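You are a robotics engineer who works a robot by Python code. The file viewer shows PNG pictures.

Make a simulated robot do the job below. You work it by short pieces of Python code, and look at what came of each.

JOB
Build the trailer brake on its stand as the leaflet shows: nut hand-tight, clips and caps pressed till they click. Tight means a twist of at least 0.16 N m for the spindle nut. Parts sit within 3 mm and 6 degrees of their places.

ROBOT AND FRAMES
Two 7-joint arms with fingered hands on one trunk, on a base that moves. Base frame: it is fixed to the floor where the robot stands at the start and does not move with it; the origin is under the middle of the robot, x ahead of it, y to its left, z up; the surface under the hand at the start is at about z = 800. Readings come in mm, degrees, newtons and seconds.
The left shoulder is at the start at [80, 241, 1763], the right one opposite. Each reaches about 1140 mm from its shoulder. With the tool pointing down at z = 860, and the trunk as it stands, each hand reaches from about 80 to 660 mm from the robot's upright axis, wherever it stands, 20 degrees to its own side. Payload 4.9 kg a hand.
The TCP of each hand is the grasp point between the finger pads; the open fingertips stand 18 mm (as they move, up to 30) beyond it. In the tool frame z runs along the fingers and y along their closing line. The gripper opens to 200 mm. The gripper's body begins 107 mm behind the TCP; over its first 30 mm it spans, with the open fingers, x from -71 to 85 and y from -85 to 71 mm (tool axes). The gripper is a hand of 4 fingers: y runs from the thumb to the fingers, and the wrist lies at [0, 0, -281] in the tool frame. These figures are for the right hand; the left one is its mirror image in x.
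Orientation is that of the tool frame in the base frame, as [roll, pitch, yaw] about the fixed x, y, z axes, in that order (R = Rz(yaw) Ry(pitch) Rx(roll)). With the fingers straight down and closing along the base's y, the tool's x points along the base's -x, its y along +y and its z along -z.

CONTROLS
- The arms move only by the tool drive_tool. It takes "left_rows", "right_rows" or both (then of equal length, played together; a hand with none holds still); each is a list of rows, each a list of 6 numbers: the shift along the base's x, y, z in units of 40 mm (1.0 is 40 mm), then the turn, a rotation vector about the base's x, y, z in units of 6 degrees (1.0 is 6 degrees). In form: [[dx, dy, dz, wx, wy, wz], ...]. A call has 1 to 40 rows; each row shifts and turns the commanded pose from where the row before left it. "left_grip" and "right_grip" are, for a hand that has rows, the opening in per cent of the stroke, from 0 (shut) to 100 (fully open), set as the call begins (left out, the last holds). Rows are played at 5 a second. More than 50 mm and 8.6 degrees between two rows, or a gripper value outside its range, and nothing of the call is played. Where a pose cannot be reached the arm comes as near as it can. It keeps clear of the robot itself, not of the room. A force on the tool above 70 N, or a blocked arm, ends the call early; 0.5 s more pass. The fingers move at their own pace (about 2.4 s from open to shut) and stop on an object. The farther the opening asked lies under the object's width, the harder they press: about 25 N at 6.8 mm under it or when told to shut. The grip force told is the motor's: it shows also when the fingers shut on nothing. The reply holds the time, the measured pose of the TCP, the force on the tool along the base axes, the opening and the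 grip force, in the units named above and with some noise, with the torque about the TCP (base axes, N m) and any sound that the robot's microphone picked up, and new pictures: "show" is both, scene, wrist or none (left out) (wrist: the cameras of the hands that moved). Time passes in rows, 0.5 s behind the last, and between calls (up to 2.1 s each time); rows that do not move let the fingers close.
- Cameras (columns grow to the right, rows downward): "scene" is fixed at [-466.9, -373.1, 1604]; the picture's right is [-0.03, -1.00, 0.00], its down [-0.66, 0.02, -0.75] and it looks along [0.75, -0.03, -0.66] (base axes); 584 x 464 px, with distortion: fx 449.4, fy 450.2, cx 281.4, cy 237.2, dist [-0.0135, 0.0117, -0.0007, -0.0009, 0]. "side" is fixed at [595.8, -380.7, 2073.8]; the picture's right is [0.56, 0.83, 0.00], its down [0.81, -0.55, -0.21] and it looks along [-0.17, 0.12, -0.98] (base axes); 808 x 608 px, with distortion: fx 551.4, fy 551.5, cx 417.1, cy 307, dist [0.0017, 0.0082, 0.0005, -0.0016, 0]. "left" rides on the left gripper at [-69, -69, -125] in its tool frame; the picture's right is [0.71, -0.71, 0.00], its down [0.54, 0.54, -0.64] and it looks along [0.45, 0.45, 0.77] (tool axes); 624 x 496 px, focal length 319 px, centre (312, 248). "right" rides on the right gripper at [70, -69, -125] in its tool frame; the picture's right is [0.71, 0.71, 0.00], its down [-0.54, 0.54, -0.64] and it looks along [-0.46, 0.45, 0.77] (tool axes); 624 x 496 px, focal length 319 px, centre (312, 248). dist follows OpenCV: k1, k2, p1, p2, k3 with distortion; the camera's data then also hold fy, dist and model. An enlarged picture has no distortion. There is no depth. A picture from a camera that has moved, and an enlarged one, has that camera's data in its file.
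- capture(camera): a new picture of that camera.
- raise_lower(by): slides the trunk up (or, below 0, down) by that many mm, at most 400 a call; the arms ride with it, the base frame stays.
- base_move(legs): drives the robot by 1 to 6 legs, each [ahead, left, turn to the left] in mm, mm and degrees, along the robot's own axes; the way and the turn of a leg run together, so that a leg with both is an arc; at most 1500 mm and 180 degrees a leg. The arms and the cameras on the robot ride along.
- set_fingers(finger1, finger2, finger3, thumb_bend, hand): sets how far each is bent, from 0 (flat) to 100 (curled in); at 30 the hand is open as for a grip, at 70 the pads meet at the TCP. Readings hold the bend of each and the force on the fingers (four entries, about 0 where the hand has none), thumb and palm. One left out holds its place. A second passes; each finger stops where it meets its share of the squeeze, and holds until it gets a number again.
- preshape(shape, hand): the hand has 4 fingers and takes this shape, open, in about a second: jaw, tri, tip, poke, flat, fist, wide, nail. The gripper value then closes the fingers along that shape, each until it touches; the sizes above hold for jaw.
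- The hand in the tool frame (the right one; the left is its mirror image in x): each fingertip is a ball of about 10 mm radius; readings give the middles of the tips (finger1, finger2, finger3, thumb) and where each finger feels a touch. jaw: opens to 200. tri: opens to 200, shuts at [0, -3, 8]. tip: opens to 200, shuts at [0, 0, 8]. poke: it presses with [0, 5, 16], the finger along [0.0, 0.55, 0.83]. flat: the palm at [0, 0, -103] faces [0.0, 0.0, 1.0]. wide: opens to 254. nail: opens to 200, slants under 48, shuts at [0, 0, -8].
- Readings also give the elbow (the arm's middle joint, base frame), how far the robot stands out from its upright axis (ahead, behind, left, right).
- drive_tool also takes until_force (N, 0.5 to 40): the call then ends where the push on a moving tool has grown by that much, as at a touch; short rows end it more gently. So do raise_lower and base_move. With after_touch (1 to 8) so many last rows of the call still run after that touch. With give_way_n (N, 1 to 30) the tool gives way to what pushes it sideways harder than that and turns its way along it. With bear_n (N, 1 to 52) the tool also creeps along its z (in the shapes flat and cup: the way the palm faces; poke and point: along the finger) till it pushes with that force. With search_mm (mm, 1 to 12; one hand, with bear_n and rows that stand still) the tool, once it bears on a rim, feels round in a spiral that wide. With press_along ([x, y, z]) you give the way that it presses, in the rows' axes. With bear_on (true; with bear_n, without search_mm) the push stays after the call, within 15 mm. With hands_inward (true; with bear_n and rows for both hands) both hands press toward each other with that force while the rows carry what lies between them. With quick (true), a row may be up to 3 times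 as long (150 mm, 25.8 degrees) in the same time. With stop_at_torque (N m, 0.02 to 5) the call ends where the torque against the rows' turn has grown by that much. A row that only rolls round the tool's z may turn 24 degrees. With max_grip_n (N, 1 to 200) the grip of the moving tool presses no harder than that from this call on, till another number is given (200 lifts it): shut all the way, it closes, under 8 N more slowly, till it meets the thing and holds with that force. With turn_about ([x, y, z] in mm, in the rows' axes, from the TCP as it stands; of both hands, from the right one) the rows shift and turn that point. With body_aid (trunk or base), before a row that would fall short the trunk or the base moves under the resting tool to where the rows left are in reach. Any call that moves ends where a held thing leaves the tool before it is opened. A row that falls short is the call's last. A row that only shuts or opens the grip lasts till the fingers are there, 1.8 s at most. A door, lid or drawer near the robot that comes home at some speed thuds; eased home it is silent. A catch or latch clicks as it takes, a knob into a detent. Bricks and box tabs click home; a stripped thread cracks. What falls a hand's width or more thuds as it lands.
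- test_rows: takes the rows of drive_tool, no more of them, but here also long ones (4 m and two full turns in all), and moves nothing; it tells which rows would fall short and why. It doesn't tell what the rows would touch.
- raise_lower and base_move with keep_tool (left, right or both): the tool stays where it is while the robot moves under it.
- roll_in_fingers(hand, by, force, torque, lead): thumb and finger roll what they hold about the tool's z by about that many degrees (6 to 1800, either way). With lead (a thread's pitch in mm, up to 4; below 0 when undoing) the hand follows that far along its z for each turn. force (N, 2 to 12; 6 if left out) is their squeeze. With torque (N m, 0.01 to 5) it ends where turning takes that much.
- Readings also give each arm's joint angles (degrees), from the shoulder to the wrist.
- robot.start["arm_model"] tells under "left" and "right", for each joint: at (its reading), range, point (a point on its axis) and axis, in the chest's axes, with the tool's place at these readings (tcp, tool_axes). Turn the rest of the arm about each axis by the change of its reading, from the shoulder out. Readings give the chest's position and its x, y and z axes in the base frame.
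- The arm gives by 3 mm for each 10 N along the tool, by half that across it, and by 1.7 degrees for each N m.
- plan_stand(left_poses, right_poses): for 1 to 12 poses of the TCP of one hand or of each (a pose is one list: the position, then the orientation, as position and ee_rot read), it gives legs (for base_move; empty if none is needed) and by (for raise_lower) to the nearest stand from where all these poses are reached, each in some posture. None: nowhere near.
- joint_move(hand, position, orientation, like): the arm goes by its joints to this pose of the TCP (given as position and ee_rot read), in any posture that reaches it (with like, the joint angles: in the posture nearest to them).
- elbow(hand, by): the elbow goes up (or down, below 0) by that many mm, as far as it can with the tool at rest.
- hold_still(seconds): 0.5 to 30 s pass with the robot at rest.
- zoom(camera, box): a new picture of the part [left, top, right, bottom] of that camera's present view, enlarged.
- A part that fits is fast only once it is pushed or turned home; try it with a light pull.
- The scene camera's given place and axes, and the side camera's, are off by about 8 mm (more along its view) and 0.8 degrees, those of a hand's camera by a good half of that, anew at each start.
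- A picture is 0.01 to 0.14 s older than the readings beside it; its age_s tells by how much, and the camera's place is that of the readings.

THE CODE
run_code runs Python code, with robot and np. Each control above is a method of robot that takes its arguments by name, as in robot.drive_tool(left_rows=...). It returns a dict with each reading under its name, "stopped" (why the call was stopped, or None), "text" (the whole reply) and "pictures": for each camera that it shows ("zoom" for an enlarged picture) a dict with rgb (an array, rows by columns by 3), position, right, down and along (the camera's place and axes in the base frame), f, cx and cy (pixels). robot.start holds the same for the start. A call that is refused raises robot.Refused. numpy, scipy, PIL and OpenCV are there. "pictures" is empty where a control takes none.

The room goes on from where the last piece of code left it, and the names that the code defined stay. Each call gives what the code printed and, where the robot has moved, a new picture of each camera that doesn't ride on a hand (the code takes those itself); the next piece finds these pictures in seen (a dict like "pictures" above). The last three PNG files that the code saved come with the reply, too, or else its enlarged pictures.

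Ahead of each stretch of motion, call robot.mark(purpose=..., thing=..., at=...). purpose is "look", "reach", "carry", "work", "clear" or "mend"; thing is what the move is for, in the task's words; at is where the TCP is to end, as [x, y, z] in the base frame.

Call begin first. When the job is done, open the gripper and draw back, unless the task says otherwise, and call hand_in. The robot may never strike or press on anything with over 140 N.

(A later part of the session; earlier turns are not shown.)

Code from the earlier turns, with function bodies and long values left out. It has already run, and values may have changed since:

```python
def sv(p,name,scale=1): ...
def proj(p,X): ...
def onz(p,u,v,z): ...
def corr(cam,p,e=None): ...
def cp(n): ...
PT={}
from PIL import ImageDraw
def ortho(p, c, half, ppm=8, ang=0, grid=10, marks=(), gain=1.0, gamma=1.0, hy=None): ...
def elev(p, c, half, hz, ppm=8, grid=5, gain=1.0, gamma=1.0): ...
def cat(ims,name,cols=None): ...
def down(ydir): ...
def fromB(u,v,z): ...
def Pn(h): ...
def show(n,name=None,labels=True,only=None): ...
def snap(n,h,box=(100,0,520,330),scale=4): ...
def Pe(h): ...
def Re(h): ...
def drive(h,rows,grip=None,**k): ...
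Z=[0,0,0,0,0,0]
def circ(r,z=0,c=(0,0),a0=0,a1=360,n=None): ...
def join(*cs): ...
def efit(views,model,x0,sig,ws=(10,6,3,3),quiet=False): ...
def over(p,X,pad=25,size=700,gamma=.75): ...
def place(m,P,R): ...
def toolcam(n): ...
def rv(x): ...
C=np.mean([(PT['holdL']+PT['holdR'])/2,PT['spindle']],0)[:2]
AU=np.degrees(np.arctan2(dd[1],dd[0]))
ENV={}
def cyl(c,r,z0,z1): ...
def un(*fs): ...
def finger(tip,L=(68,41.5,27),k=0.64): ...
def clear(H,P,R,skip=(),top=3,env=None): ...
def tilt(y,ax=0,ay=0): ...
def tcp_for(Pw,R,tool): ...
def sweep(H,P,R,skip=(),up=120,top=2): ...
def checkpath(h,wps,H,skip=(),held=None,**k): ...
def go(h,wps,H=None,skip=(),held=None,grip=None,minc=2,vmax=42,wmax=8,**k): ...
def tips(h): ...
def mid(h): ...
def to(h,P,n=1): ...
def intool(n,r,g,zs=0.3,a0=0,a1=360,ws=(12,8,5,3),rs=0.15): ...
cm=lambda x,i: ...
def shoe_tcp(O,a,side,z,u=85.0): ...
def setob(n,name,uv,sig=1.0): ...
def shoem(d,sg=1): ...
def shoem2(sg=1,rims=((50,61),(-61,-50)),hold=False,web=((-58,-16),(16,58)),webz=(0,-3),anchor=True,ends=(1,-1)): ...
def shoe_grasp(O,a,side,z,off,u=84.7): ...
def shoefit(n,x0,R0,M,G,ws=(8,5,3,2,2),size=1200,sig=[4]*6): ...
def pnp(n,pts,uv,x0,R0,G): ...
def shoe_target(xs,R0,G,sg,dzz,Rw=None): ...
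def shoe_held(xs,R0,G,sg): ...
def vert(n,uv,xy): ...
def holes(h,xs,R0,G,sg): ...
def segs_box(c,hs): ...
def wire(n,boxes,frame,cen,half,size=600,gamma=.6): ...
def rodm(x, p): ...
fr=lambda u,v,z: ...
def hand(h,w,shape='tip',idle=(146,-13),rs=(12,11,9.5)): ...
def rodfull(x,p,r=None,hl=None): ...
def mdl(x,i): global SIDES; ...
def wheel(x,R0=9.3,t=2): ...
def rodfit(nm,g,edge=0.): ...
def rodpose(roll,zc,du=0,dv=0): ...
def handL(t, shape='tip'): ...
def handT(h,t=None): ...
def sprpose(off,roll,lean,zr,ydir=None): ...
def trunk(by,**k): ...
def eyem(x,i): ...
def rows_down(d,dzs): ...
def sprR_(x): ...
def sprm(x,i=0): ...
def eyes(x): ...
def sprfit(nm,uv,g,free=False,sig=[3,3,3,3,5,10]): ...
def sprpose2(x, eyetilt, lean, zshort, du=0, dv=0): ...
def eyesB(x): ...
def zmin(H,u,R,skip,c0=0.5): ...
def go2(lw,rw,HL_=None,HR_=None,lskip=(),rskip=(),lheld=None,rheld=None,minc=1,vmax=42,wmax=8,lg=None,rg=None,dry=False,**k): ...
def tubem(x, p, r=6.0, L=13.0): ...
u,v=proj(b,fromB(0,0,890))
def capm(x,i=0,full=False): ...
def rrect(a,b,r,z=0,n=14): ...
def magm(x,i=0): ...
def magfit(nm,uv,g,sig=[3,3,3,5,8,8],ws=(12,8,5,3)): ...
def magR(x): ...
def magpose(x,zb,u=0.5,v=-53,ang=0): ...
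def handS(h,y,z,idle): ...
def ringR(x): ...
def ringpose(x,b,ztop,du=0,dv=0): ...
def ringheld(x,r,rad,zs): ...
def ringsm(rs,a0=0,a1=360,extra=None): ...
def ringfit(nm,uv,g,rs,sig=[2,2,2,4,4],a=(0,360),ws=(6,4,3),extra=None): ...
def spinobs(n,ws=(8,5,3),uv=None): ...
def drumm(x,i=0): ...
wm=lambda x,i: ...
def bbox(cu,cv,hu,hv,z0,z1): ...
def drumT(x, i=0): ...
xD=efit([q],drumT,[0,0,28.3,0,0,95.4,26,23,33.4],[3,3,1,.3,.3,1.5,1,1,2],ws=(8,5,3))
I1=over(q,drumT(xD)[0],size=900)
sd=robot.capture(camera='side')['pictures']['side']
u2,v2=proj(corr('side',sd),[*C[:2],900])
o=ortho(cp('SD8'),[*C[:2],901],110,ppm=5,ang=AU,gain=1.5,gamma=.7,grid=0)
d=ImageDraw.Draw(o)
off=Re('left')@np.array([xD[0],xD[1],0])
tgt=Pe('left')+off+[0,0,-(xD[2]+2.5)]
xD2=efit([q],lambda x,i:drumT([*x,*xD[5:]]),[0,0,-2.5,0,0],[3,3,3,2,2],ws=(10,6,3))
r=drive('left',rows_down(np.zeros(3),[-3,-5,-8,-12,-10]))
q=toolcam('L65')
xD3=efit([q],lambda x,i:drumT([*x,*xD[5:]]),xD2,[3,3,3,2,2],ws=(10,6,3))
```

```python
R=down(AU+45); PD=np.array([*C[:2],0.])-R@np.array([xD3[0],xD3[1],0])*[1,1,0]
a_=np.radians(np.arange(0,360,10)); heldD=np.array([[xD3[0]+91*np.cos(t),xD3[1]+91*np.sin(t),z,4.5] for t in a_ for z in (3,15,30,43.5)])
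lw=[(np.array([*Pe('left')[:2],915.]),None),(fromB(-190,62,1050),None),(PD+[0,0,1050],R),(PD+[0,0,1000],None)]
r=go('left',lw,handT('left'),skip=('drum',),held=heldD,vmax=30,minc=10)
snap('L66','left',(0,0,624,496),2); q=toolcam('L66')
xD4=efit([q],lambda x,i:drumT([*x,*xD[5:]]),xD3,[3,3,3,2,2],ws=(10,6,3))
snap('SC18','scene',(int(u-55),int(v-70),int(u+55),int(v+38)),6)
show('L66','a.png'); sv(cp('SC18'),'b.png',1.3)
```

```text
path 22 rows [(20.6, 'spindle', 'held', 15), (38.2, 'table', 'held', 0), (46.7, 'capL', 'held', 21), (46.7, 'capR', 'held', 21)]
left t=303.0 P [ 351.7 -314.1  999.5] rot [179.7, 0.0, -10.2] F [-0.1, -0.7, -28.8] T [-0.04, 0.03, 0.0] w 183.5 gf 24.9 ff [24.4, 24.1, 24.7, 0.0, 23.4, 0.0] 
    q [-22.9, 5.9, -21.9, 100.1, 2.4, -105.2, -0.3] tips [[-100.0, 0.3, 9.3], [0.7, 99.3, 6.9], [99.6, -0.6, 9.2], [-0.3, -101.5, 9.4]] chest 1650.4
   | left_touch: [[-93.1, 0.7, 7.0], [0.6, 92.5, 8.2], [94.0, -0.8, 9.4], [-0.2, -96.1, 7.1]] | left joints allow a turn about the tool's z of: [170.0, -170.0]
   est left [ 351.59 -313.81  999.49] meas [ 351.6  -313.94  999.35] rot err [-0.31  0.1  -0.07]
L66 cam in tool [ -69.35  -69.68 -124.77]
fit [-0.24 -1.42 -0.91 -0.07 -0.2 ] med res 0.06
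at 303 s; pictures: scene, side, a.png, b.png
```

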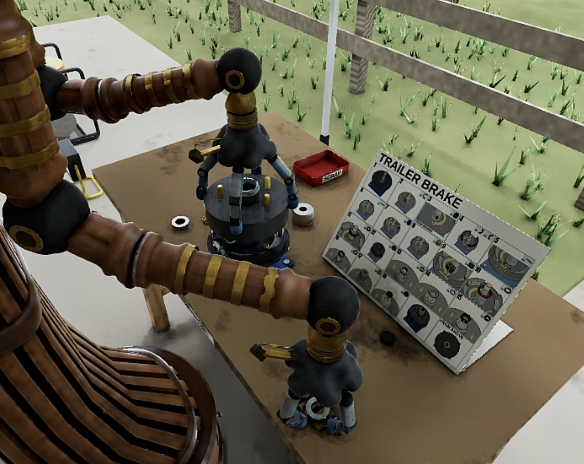

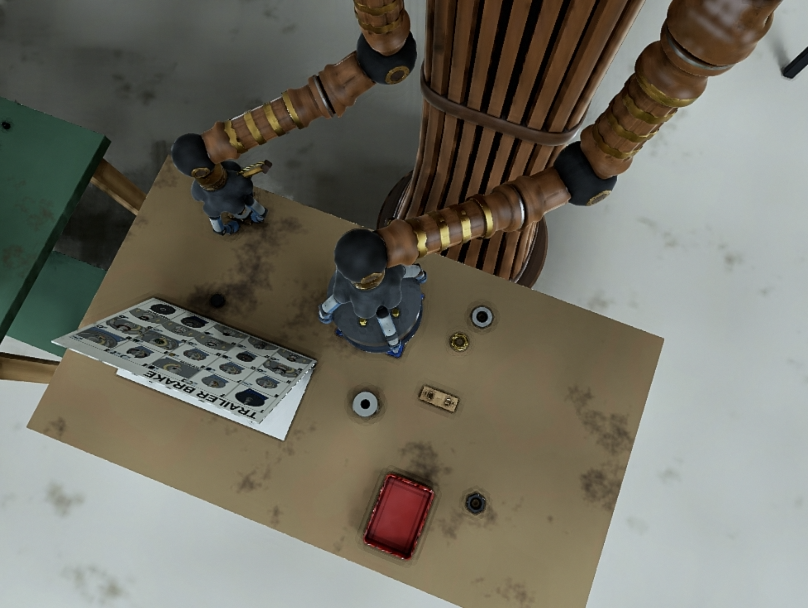

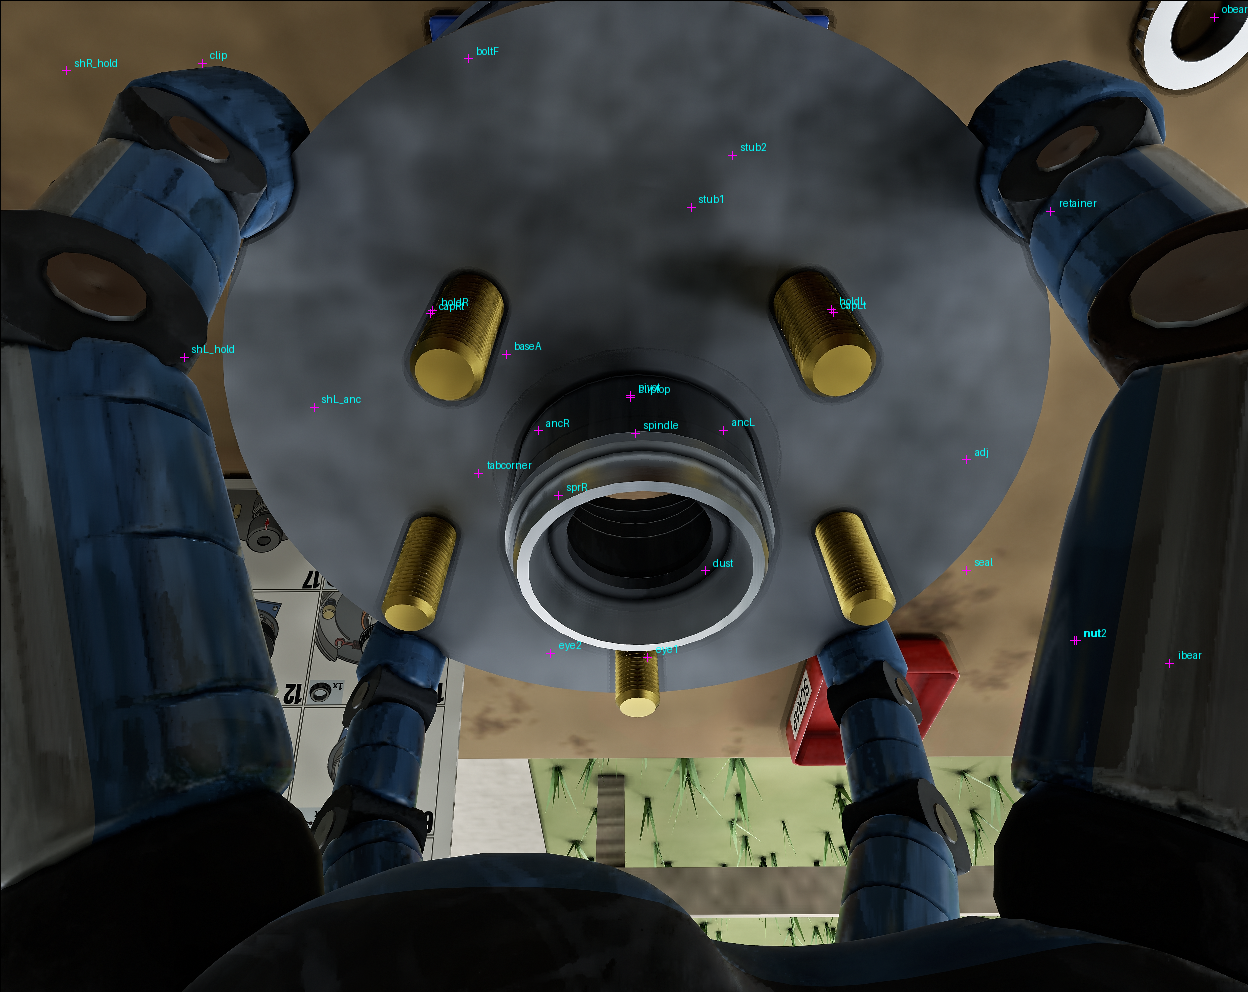

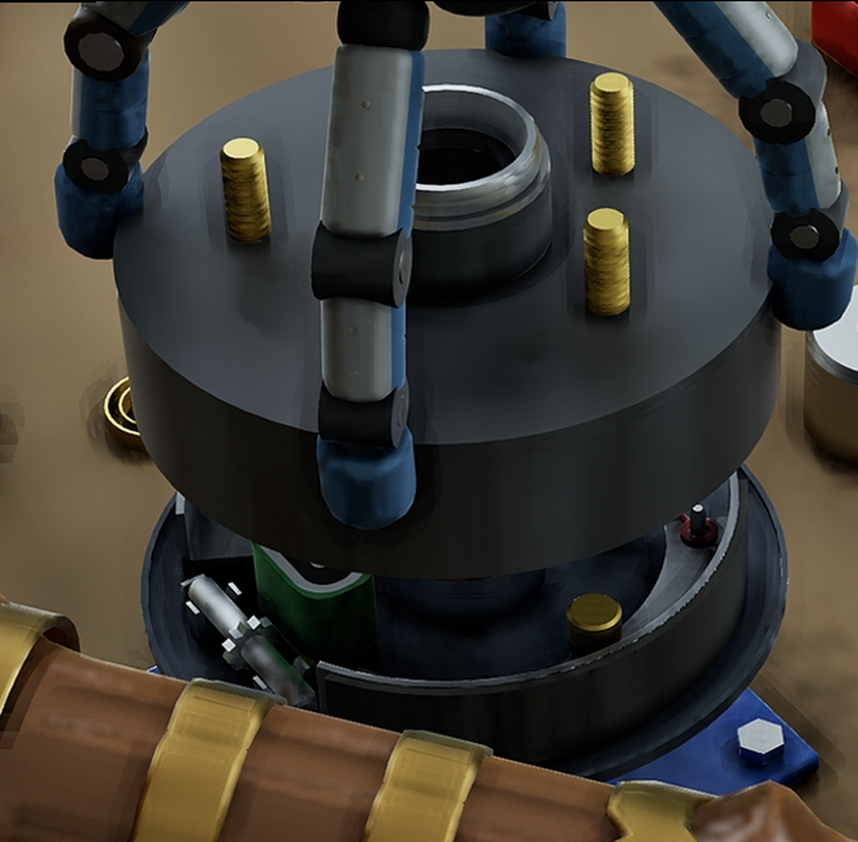

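```python
def drumS(x,i=0): return join(circ(94.3,x[2],x[:2],n=90),circ(25.58,x[2]+32.7,x[:2],n=40),circ(23.2,x[2]+32.7,x[:2],n=40))
Dk=Pe('left')+Re('left')@xD4[:3]; print('kin',Dk)
xs=efit([cp('SC18')],drumS,Dk,[2,2,.7],ws=(6,4,3)); 
print('spindle in SC17',onz(cp('SC17'),*spinobs('SC17'),981.4))
d=np.array([*(np.array(C[:2])-(Dk[:2]+xs[:2])/2),0]); print(d)
if np.linalg.norm(d)<2.5:
    r=drive('left',rows_down(d,[9]*5),until_force=5)
    snap('L67','left',(0,0,624,496),2); snap('L67b','left',(240,200,400,350),6); q=toolcam('L67')
    xD5=efit([q],lambda x,i:drumT([*x,*xD[5:]]),xD4,[3,3,3,2,2],ws=(10,6,3))
    snap('SC19','scene',(int(u-55),int(v-60),int(u+55),int(v+38)),6)
    show('L67b','a.png',only=['spindle']); sv(cp('SC19'),'b.png',1.3)
```

```text
kin [ 351.61 -312.37 1000.4 ]
fit [ 345.41 -313.09 1004.48] med res 0.23
spindle in SC17 [ 352.44 -311.69  981.4 ]
[2.98 0.81 0.  ]
at 303 s; pictures: none, as the robot has not moved
```

```python
xs=efit([cp('SC18')],lambda x,i:drumS([*x,Dk[2]]),Dk[:2],[2,2],ws=(6,4,3))
d=np.array([0.4,0.75,0])
r=drive('left',rows_down(d,[9]*5),until_force=5)
snap('L67','left',(0,0,624,496),2); snap('L67b','left',(240,200,400,350),6); q=toolcam('L67')
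xD5=efit([q],lambda x,i:drumT([*x,*xD[5:]]),xD4,[3,3,3,2,2],ws=(10,6,3))
snap('SC19','scene',(int(u-55),int(v-60),int(u+55),int(v+38)),6)
show('L67b','a.png',only=['spindle']); sv(cp('SC19'),'b.png',1.3)
```

```text
fit [ 351.03 -312.86] med res 0.38
left t=305.3 P [ 351.6 -312.8  956.2] rot [179.7, 0.0, -10.2] F [-0.6, 0.9, -27.9] T [-0.04, 0.02, 0.01] w 183.5 gf 24.7 ff [24.6, 24.1, 24.8, 0.1, 23.2, 0.0] 
    q [-22.7, 5.0, -21.9, 95.0, 2.0, -99.3, -0.8] tips [[-100.0, 0.3, 9.3], [0.7, 99.3, 6.9], [99.6, -0.6, 9.2], [-0.3, -101.5, 9.4]] chest 1650.4
   | left_touch: [[-94.1, 0.7, 7.2], [0.0, 92.9, 7.9], [94.0, -0.4, 9.2], [-0.1, -95.7, 7.2]] | left joints allow a turn about the tool's z of: [170.0, -170.0]
   est left [ 351.8  -312.76  955.04] meas [ 351.56 -312.41  955.7 ] rot err [-0.26  0.08 -0.05]
L67 cam in tool [ -69.39  -69.88 -124.17]
L67b cam in tool [ -69.39  -69.88 -124.17]
fit [-0.22 -1.43 -0.81 -0.06 -0.21] med res 0.05
at 305 s; pictures: scene, side, a.png, b.png
```

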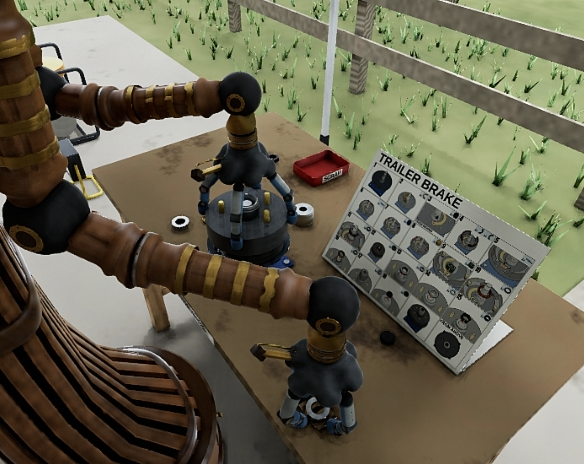

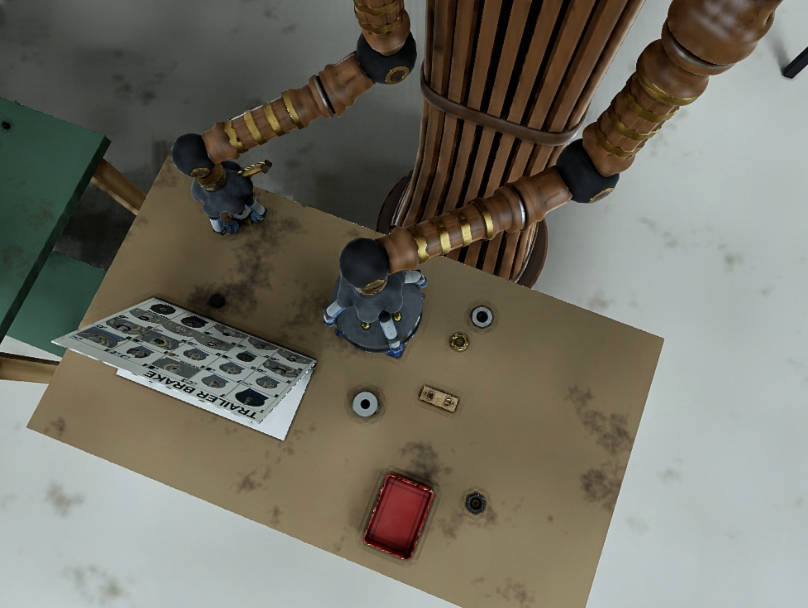

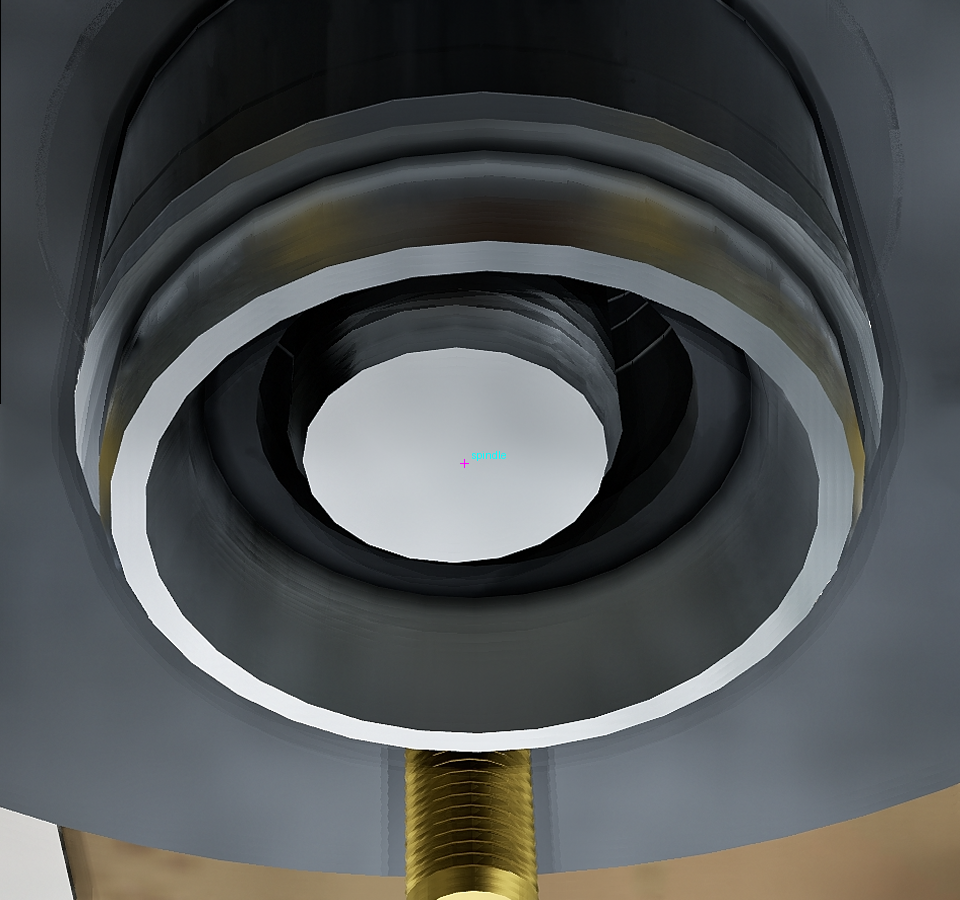

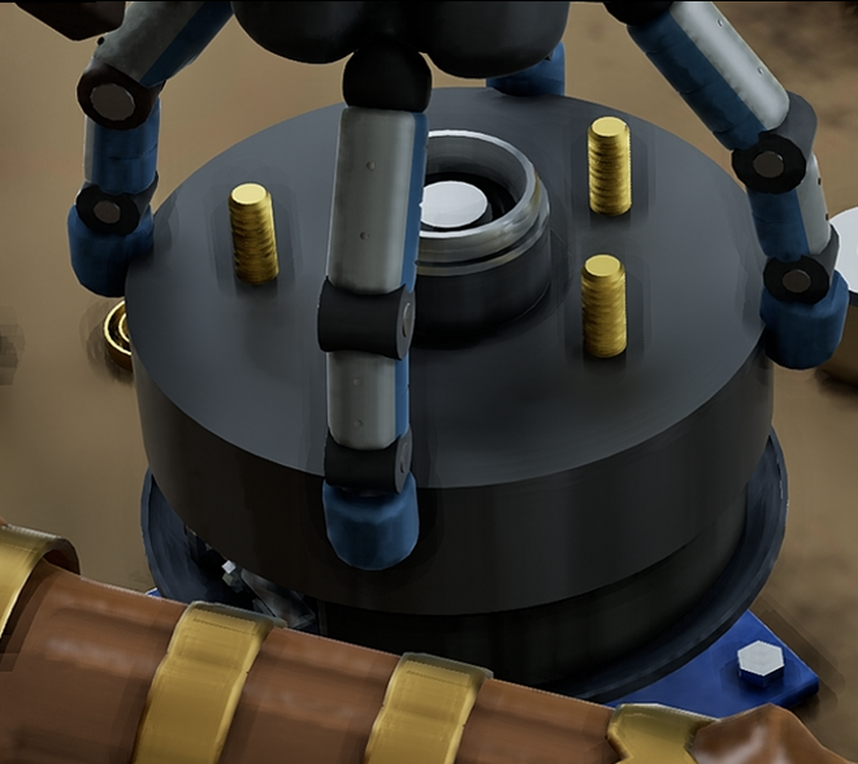

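```python
q=toolcam('L67b')
g=onz(q,456,460,Pe('left')[2]-981.4)
xsp=efit([q],lambda x,i:circ(11.02,x[2],x[:2],n=80),g,[3,3,1],ws=(10,6,4))
xh=efit([q],lambda x,i:join(circ(25.58,x[2],x[:2],n=80),circ(23.2,x[2],x[:2],n=80)),[xD5[0],xD5[1],xD5[2]-32.7],[2,2,1],ws=(10,6,4))
print('spindle-hub in base',Re('left')@(xsp-xh))
for zz in (-1,0,1):
    z_=Pe('left')[2]-981.4+zz; print(zz,z_,Re('left')@(onz(q,*proj(q,xsp),z_)-xh))
xs=efit([cp('SC19')],lambda x,i:drumS([*x,(Pe('left')+Re('left')@xD5[:3])[2]]),C[:2],[2,2],ws=(6,4,3))
cat([over(q,np.vstack([circ(11.02,xsp[2],xsp[:2])[0],circ(23.2,xh[2],xh[:2])[0]]))],'a.png')
```

```text
fit [ -0.68   0.37 -26.06] med res 0.26
fit [ -0.06  -1.4  -33.45] med res 0.27
spindle-hub in base [-0.92 -1.63 -7.38]
-1 -27.35950944766671 [-1.7  -0.57 -6.09]
0 -26.35950944766671 [-1.09 -1.39 -7.09]
1 -25.35950944766671 [-0.49 -2.21 -8.09]
fit [ 352.8  -311.45] med res 0.29
at 305 s; pictures: a.png
```

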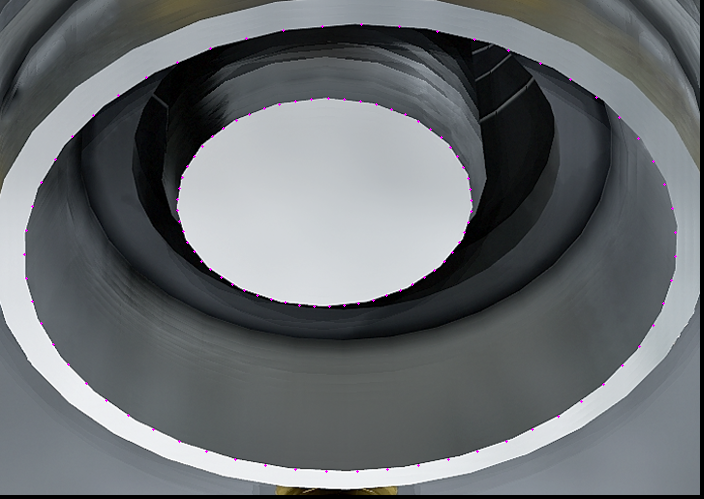

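```python
robot.mark(purpose='carry',thing='drum',at=[*np.round(C[:2],1).tolist(),920.0])
z0=Pe('left')[2]
r=drive('left',rows_down(np.array([-1.3,-0.9,0]),[2,3,4,5,5,5,5,4,3,3,3,3]),until_force=6)
print('went',z0-Pn('left')[2])
snap('L68','left',(0,0,624,496),2); snap('L68b','left',(240,220,400,400),6); q=toolcam('L68')
xD6=efit([q],lambda x,i:drumT([*x,*xD[5:]]),xD5,[3,3,3,2,2],ws=(10,6,3))
snap('SC20','scene',(int(u-55),int(v-50),int(u+55),int(v+38)),6)
show('L68b','a.png',only=['spindle']); sv(cp('SC20'),'b.png',1.3)
```

```text
left t=307.9 P [ 352.  -314.9  921. ] rot [179.7, 0.0, -10.2] F [-1.0, -0.5, -27.0] T [-0.07, 0.01, -0.01] w 183.5 gf 25.1 ff [24.6, 24.3, 24.9, 0.0, 23.2, 0.0] 
    q [-22.9, 5.1, -21.9, 90.2, 1.9, -94.5, -0.8] tips [[-100.0, 0.3, 9.3], [0.7, 99.3, 6.9], [99.6, -0.6, 9.2], [-0.3, -101.5, 9.4]] chest 1650.4
STOPPED stopped in row 10 (left hand): the force on the tool changed by as much as was asked; the commanded pose now lies on the row's line, as far along as the tool got
   | left_touch: [[-94.4, 0.3, 6.9], [-0.1, 93.3, 7.5], [94.2, -1.0, 8.9], [-0.3, -95.2, 8.3]] | left joints allow a turn about the tool's z of: [170.0, -170.0] | stopped in row 10 (left hand): the force on the tool changed by as much as was asked; the commanded pose now lies on the row's line, as far along as the tool got
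   est left [ 351.4  -314.35  921.45] meas [ 351.4  -314.35  921.45] rot err [-0.29  0.08 -0.06]
went 34.04049055233327
L68 cam in tool [ -70.56  -70.17 -125.97]
L68b cam in tool [ -70.56  -70.17 -125.97]
fit [-0.21 -1.45 -0.76 -0.08 -0.16] med res 0.07
at 308 s; pictures: scene, side, a.png, b.png
```

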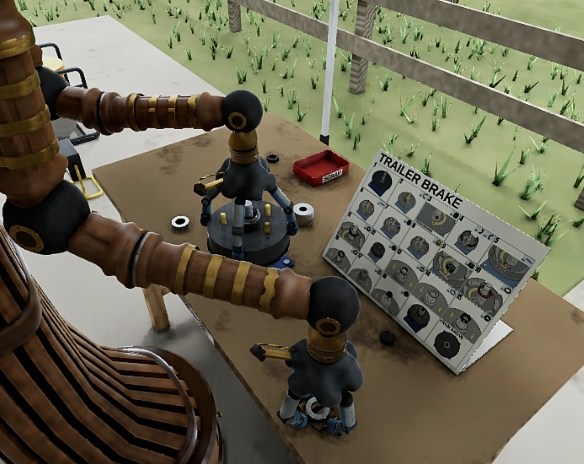

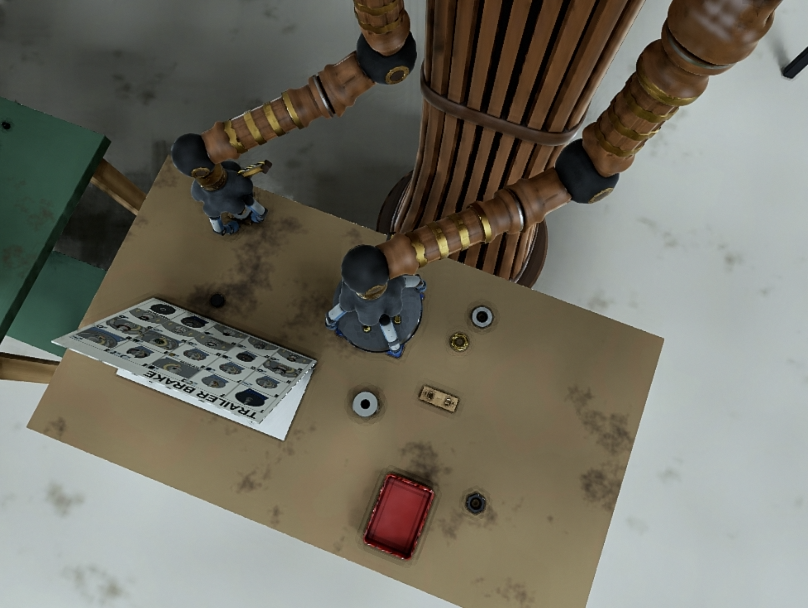

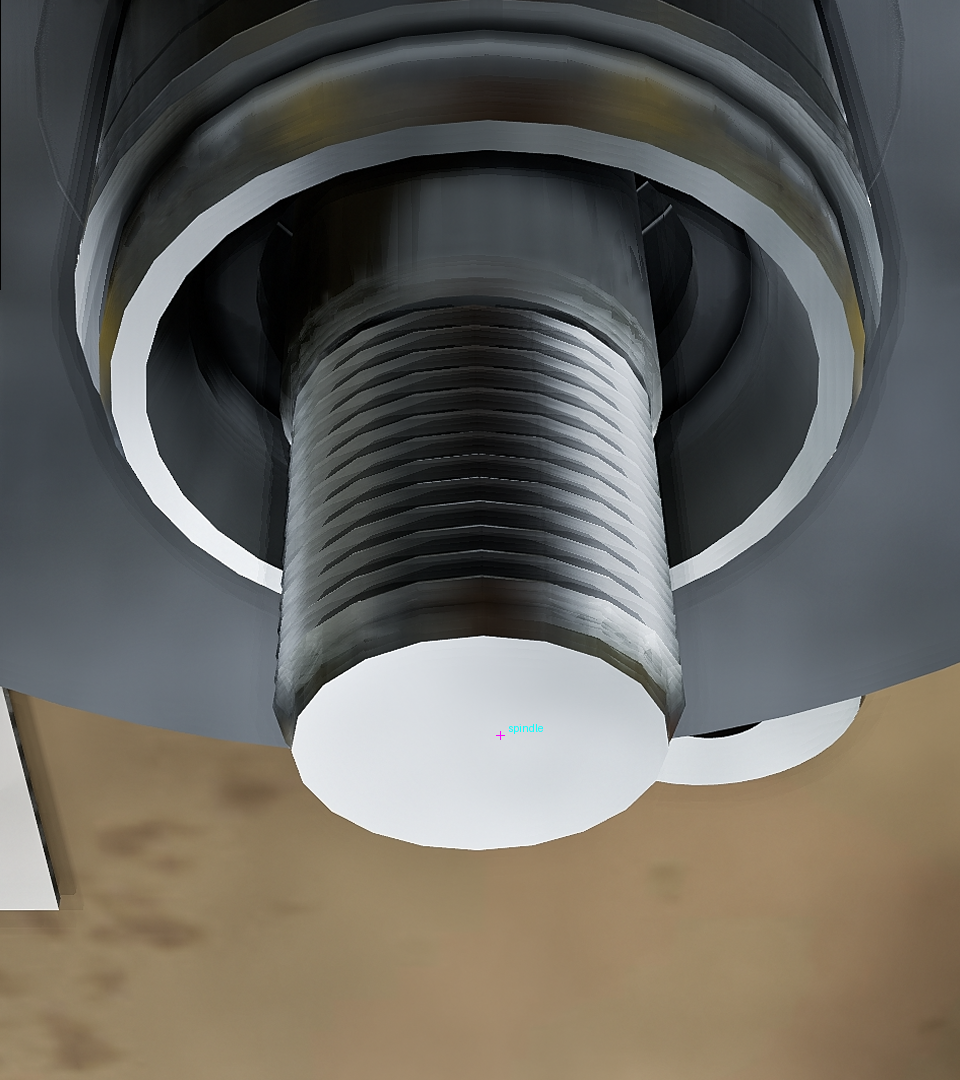

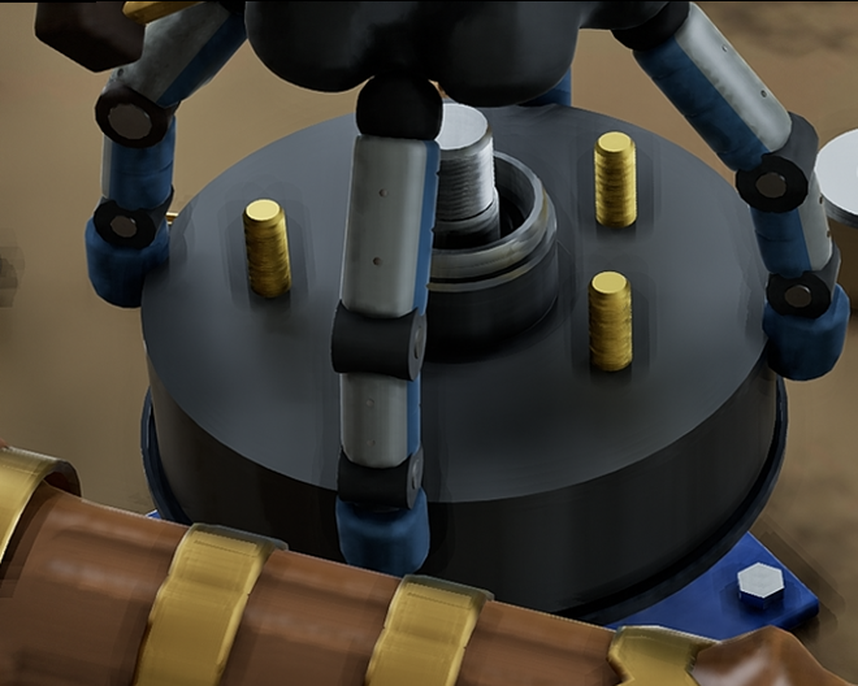

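```python
z0=Pe('left')[2]
r=drive('left',rows_down(np.zeros(3),[2,2,2,2,2,2]),until_force=22)
print('went',z0-Pn('left')[2])
snap('L69','left',(0,0,624,496),2); snap('L69b','left',(240,220,400,400),6); q=toolcam('L69')
xD7=efit([q],lambda x,i:drumT([*x,*xD[5:]]),xD6,[3,3,3,2,2],ws=(10,6,3))
for nm in ('L68b','L69b'):
    q=toolcam(nm); g=onz(q,482,745,-60)
    xsp=efit([q],lambda x,i:circ(11.02,x[2],x[:2],n=80),g,[3,3,2],ws=(14,8,4))
    xh=efit([q],lambda x,i:join(circ(25.58,x[2],x[:2],n=80,a0=100,a1=350),circ(23.2,x[2],x[:2],n=80,a0=100,a1=350)),[xD7[0],xD7[1],xD7[2]-32.7],[2,2,1],ws=(10,6,4))
    print('spindle-hub in base',Re('left')@(xsp-xh))
show('L69b','a.png',only=['spindle'])
```

```text
left t=309.6 P [ 351.6 -315.6  920.9] rot [179.9, -0.3, -10.3] F [-0.1, -1.4, -25.4] T [0.01, -0.04, 0.01] w 183.5 gf 25.4 ff [24.5, 24.9, 24.8, 0.1, 23.2, 0.1] 
    q [-23.0, 5.4, -22.1, 89.9, 1.8, -94.7, -0.6] tips [[-99.9, -1.6, 8.7], [0.0, 99.0, 8.9], [99.6, -0.6, 9.2], [-0.3, -101.5, 9.4]] chest 1650.2
STOPPED stopped in row 6 (left hand): the force on the tool changed by as much as was asked; the commanded pose now lies on the row's line, as far along as the tool got
   | left_touch: [[-94.2, -0.5, 7.4], [-0.3, 93.0, 9.6], [94.8, -0.6, 8.7], [-0.6, -96.0, 7.2]] | left joints allow a turn about the tool's z of: [170.0, -170.0] | stopped in row 6 (left hand): the force on the tool changed by as much as was asked; the commanded pose now lies on the row's line, as far along as the tool got
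   est left [ 351.76 -314.97  920.8 ] meas [ 351.76 -314.97  920.8 ] rot err [-0.15 -0.24 -0.1 ]
went 0.5483977532702511
L69 cam in tool [ -69.21  -70.43 -124.89]
L69b cam in tool [ -69.21  -70.43 -124.89]
fit [-0.22 -1.52 -0.78 -0.05 -0.16] med res 0.11
fit [ -0.45  -0.6  -60.25] med res 0.33
fit [ -0.11  -1.46 -33.47] med res 0.26
spindle-hub in base [-0.49 -0.79 26.78]
fit [  0.2   -1.86 -60.4 ] med res 0.31
fit [ -0.11  -1.52 -33.48] med res 0.28
spindle-hub in base [ 0.36  0.28 26.92]
at 310 s; pictures: scene, side, a.png
```

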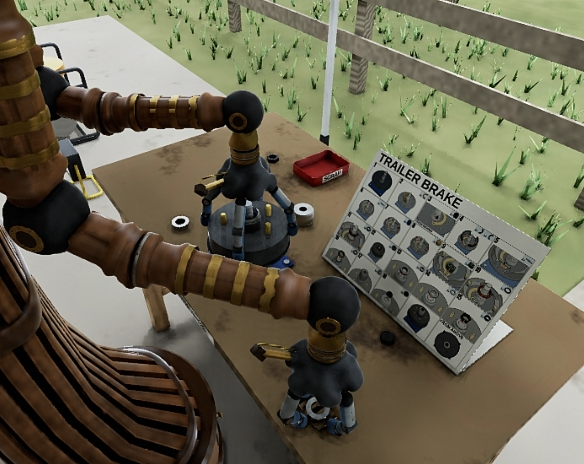

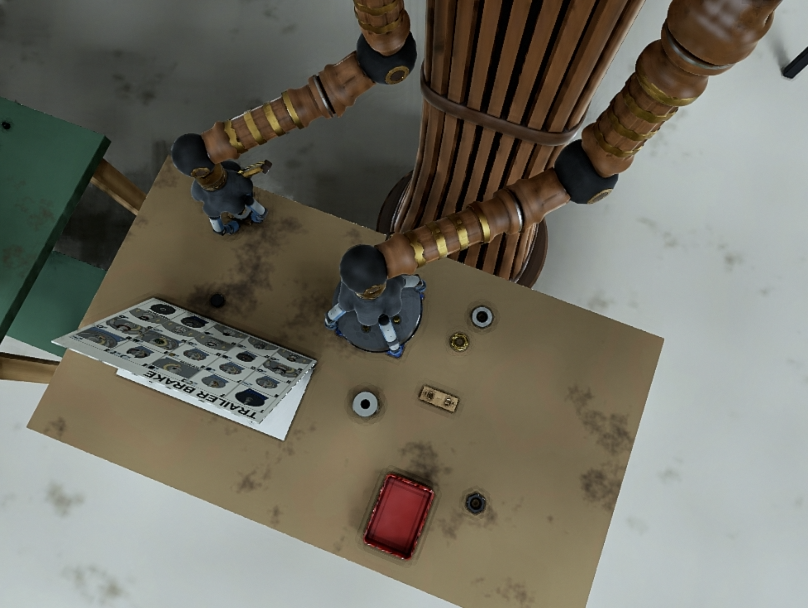

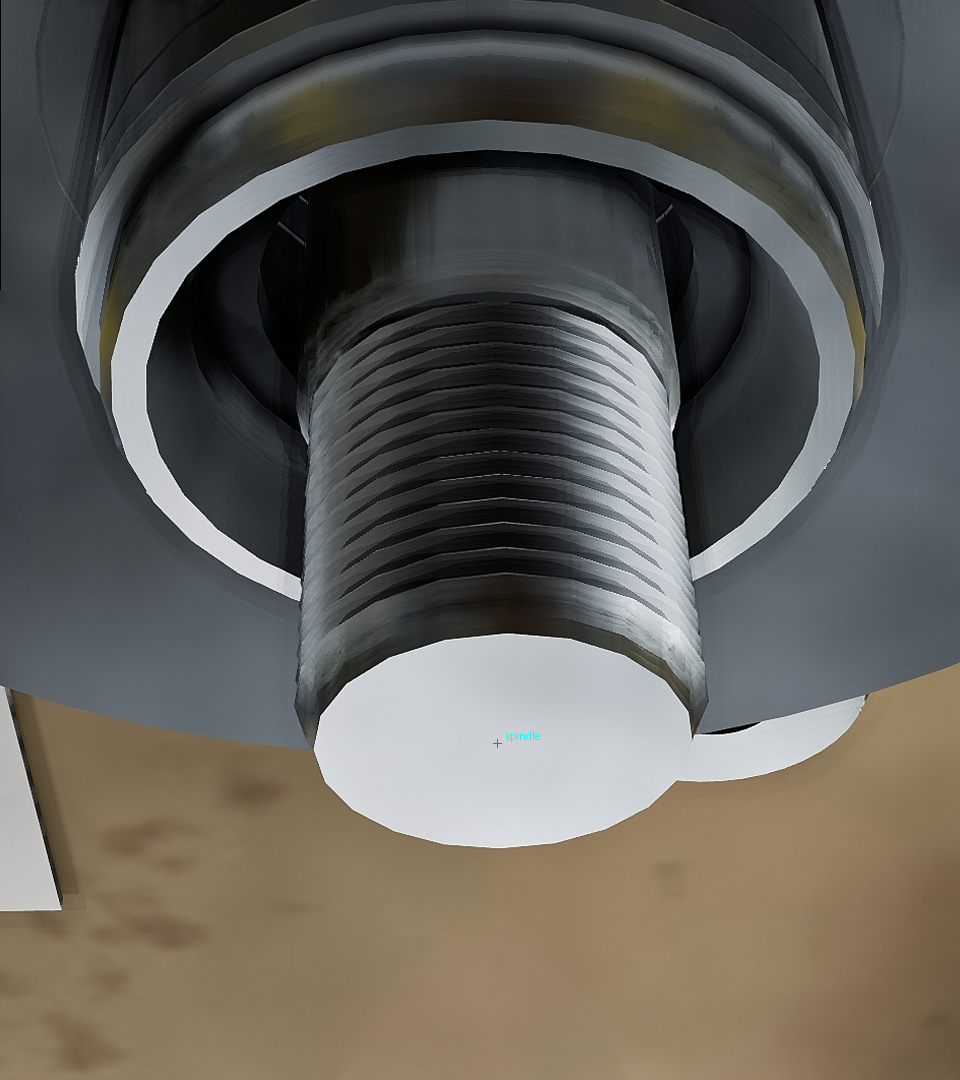

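```python
ENV['drum']=un(cyl(C,95,872,922),cyl(C,29.3,921,945.5),cyl(C,26,945,954.6),*[cyl(fromB(57*np.cos(np.radians(a)),57*np.sin(np.radians(a)),0),6,921,951) for a in (18,90,162,234,306)])
for k in ['holdL','holdR','ancL','ancR','stub1','stub2','pivot','lever','tang','forks','capL','sprL','sprR','spring','clip','shoeR','shoeL','adj','fin','capR','magnet','seal','ibear']: ENV.pop(k,None)
robot.mark(purpose='clear',thing='drum',at=[*np.round(C[:2],1).tolist(),1005.0])
r=drive('left',[Z]*3+rows_down(np.zeros(3),[-6,-14,-25,-25,-14]),grip=100)
ob=PT['obear']
robot.mark(purpose='reach',thing='outer bearing',at=[*np.round(ob[:2],1).tolist(),846.0])
lw=[(fromB(-20,-7,1020),None),(fromB(-170,-59,1010),None),(np.array([*ob[:2],920.]),down(AU+45)),(np.array([*ob[:2],846.]),None)]
checkpath('left',lw,hand('left',200,'jaw')); checkpath('left',lw,hand('left',130,'jaw'))
r=go('left',lw,hand('left',60,'jaw'),grip=30,minc=5)
snap('L70','left',(170,80,460,360),4); snap('SC21','scene',(int(u-85),int(v-50),int(u+55),int(v+38)),6)
show('L70','a.png',only=['obear','retainer']); sv(cp('SC21'),'b.png',1.3)
```

```text
left t=312.4 P [ 350.  -313.9 1004.4] rot [179.8, -0.2, -10.2] F [1.2, 0.8, -0.1] T [0.0, 0.01, -0.01] w 198.6 gf 0.0 ff [0.1, 0.0, 0.1, 0.0, 0.0, 0.1] 
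    q [-23.0, 6.2, -22.0, 100.5, 2.2, -106.0, -0.2] tips [[-109.5, -0.1, 8.3], [0.1, 110.0, 7.9], [109.6, 0.1, 7.8], [0.4, -108.6, 7.8]] chest 1650.7
   | left joints allow a turn about the tool's z of: [170.0, -170.0]
   est left [ 351.09 -314.19 1004.41] meas [ 350.27 -313.23 1003.93] rot err [-0.21 -0.09 -0.11]
path 11 rows [(27.3, 'drum', 'f2n', 7), (29.1, 'table', 'f2', 10), (33.6, 'retainer', 'f2', 10), (34.3, 'spindle', 'f2', 3)]
path 11 rows [(20.2, 'retainer', 'f2n', 10), (22.7, 'spindle', 'f2n', 2), (26.5, 'table', 'f2n', 10), (37.3, 'drum', '-xn', 0)]
path 11 rows [(12.7, 'spindle', 'f2n', 1), (18.0, 'obear', '+xn', 10), (26.3, 'table', 'f2n', 10), (30.0, 'retainer', 'f2n', 10)]
left t=315.1 P [ 492.9 -118.   845.9] rot [179.9, 0.0, -10.4] F [-0.6, 0.0, 0.6] T [0.03, -0.02, -0.05] w 61.9 gf 11.9 ff [0.0, 0.0, 0.0, 0.1, 0.0, 0.0] 
    q [-12.7, -18.5, -5.5, 102.1, -1.6, -83.4, -27.7] tips [[-39.1, 0.4, 8.3], [-0.1, 38.8, 7.2], [38.8, -0.2, 8.4], [0.5, -42.4, 8.6]] chest 1650.9
   | left joints allow a turn about the tool's z of: [160.0, -110.0]
   est left [ 492.77 -117.22  845.98] meas [ 492.95 -117.02  845.97] rot err [-0.11  0.03 -0.22]
L70 cam in tool [ -69.63  -71.18 -125.12]
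at 315 s; pictures: scene, side, a.png, b.png
```

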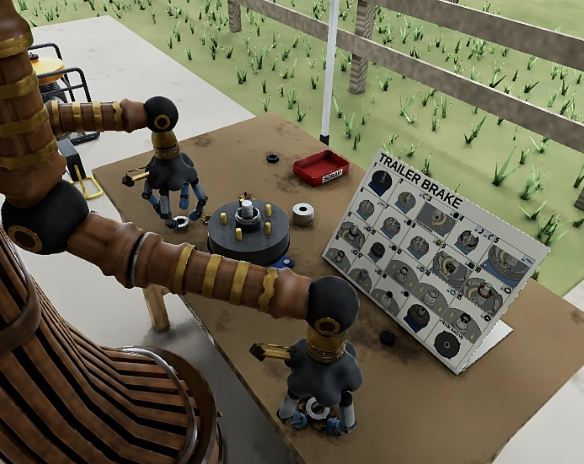

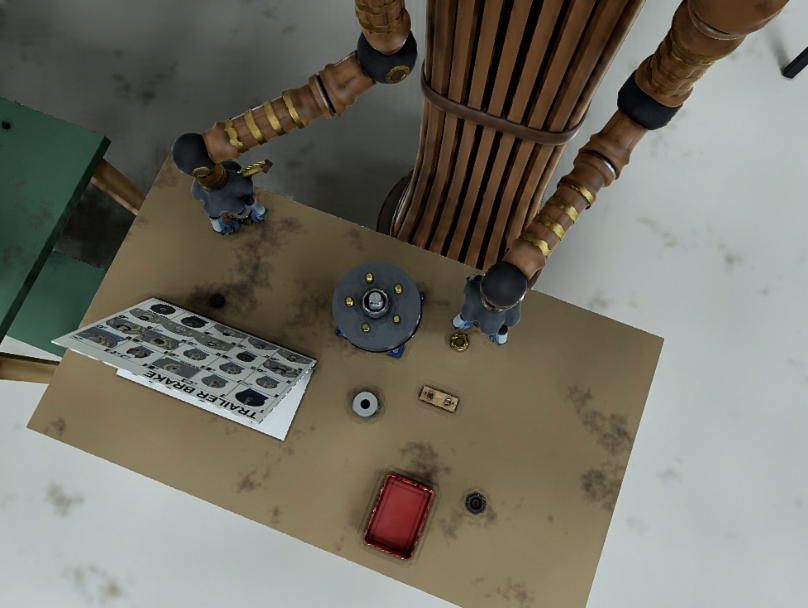

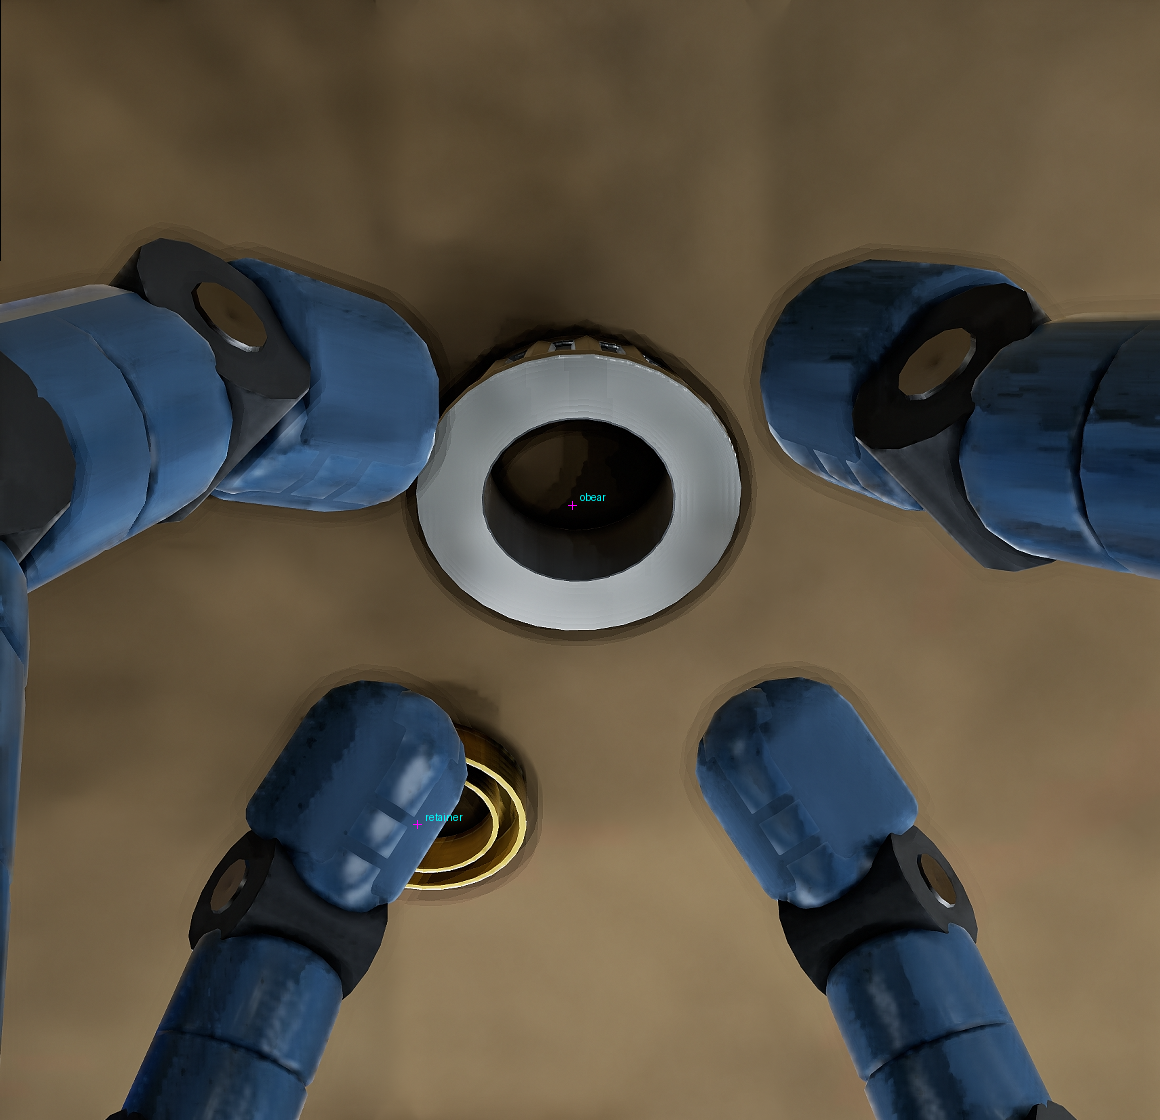

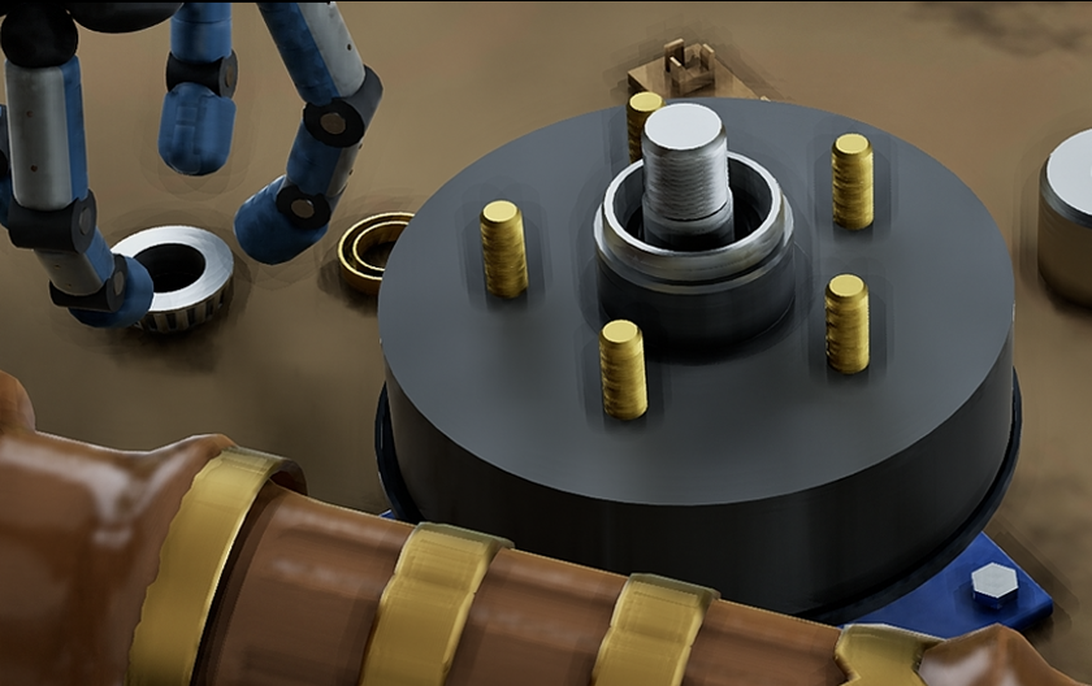

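```python
snap('SD9','side',(int(u2-55),int(v2-55),int(u2+55),int(v2+55)),6)
def drumW(x,i=0):
    L=[circ(94.3,0,n=90),circ(25.58,32.7,n=40),circ(23.2,32.7,n=40)]+[circ(4.9,28.3,(57*np.cos(np.radians(AU+x[5]+a)),57*np.sin(np.radians(AU+x[5]+a))),n=16) for a in (18,90,162,234,306)]
    return place(join(*L),np.array(x[:3]),rv([x[3],x[4],0]))
xW=efit([cp('SC21'),cp('SD9')],drumW,[*C[:2],921.8,0,0,0],[2,2,2,2,2,3],ws=(6,4,3))
cat([over(cp('SC21'),drumW(xW)[0]),over(cp('SD9'),drumW(xW)[0])],'a.png')
zt=Pe('left')[2]-814.2
q=toolcam('L70'); g=onz(q,578,500,zt)
xo=efit([q],ringsm([]),[*g,0,0,23,13.5],[2,2,.3,.2,.2,2,2],ws=(10,6,3))
print(Pe('left')+Re('left')@xo[:3])
bm=lambda x,i: join(circ(x[3],x[2],x[:2],n=60),circ(x[4],x[2],x[:2],n=40))
xb=efit([cp('L70'),cp('SC21')],bm,[*ob,23,13.5],[3,3,3,1,1],ws=(8,5,3))
cat([over(q,ringsm([])(xo)[0],size=600),elev(cp('SC21'),xb[:3],35,30,ppm=9,gain=1.5,gamma=.7)],'b.png')
```

```text
fit [ 351.76 -313.36  921.7     0.12   -0.19    0.15] med res 0.37
fit [ 0.09  0.76 31.77  0.1  -0.04 23.27 13.7 ] med res 0.25
[ 492.73 -117.99  814.21]
fit [ 493.14 -117.13  813.75   23.35   13.73] med res 0.20
at 315 s; pictures: a.png, b.png
```

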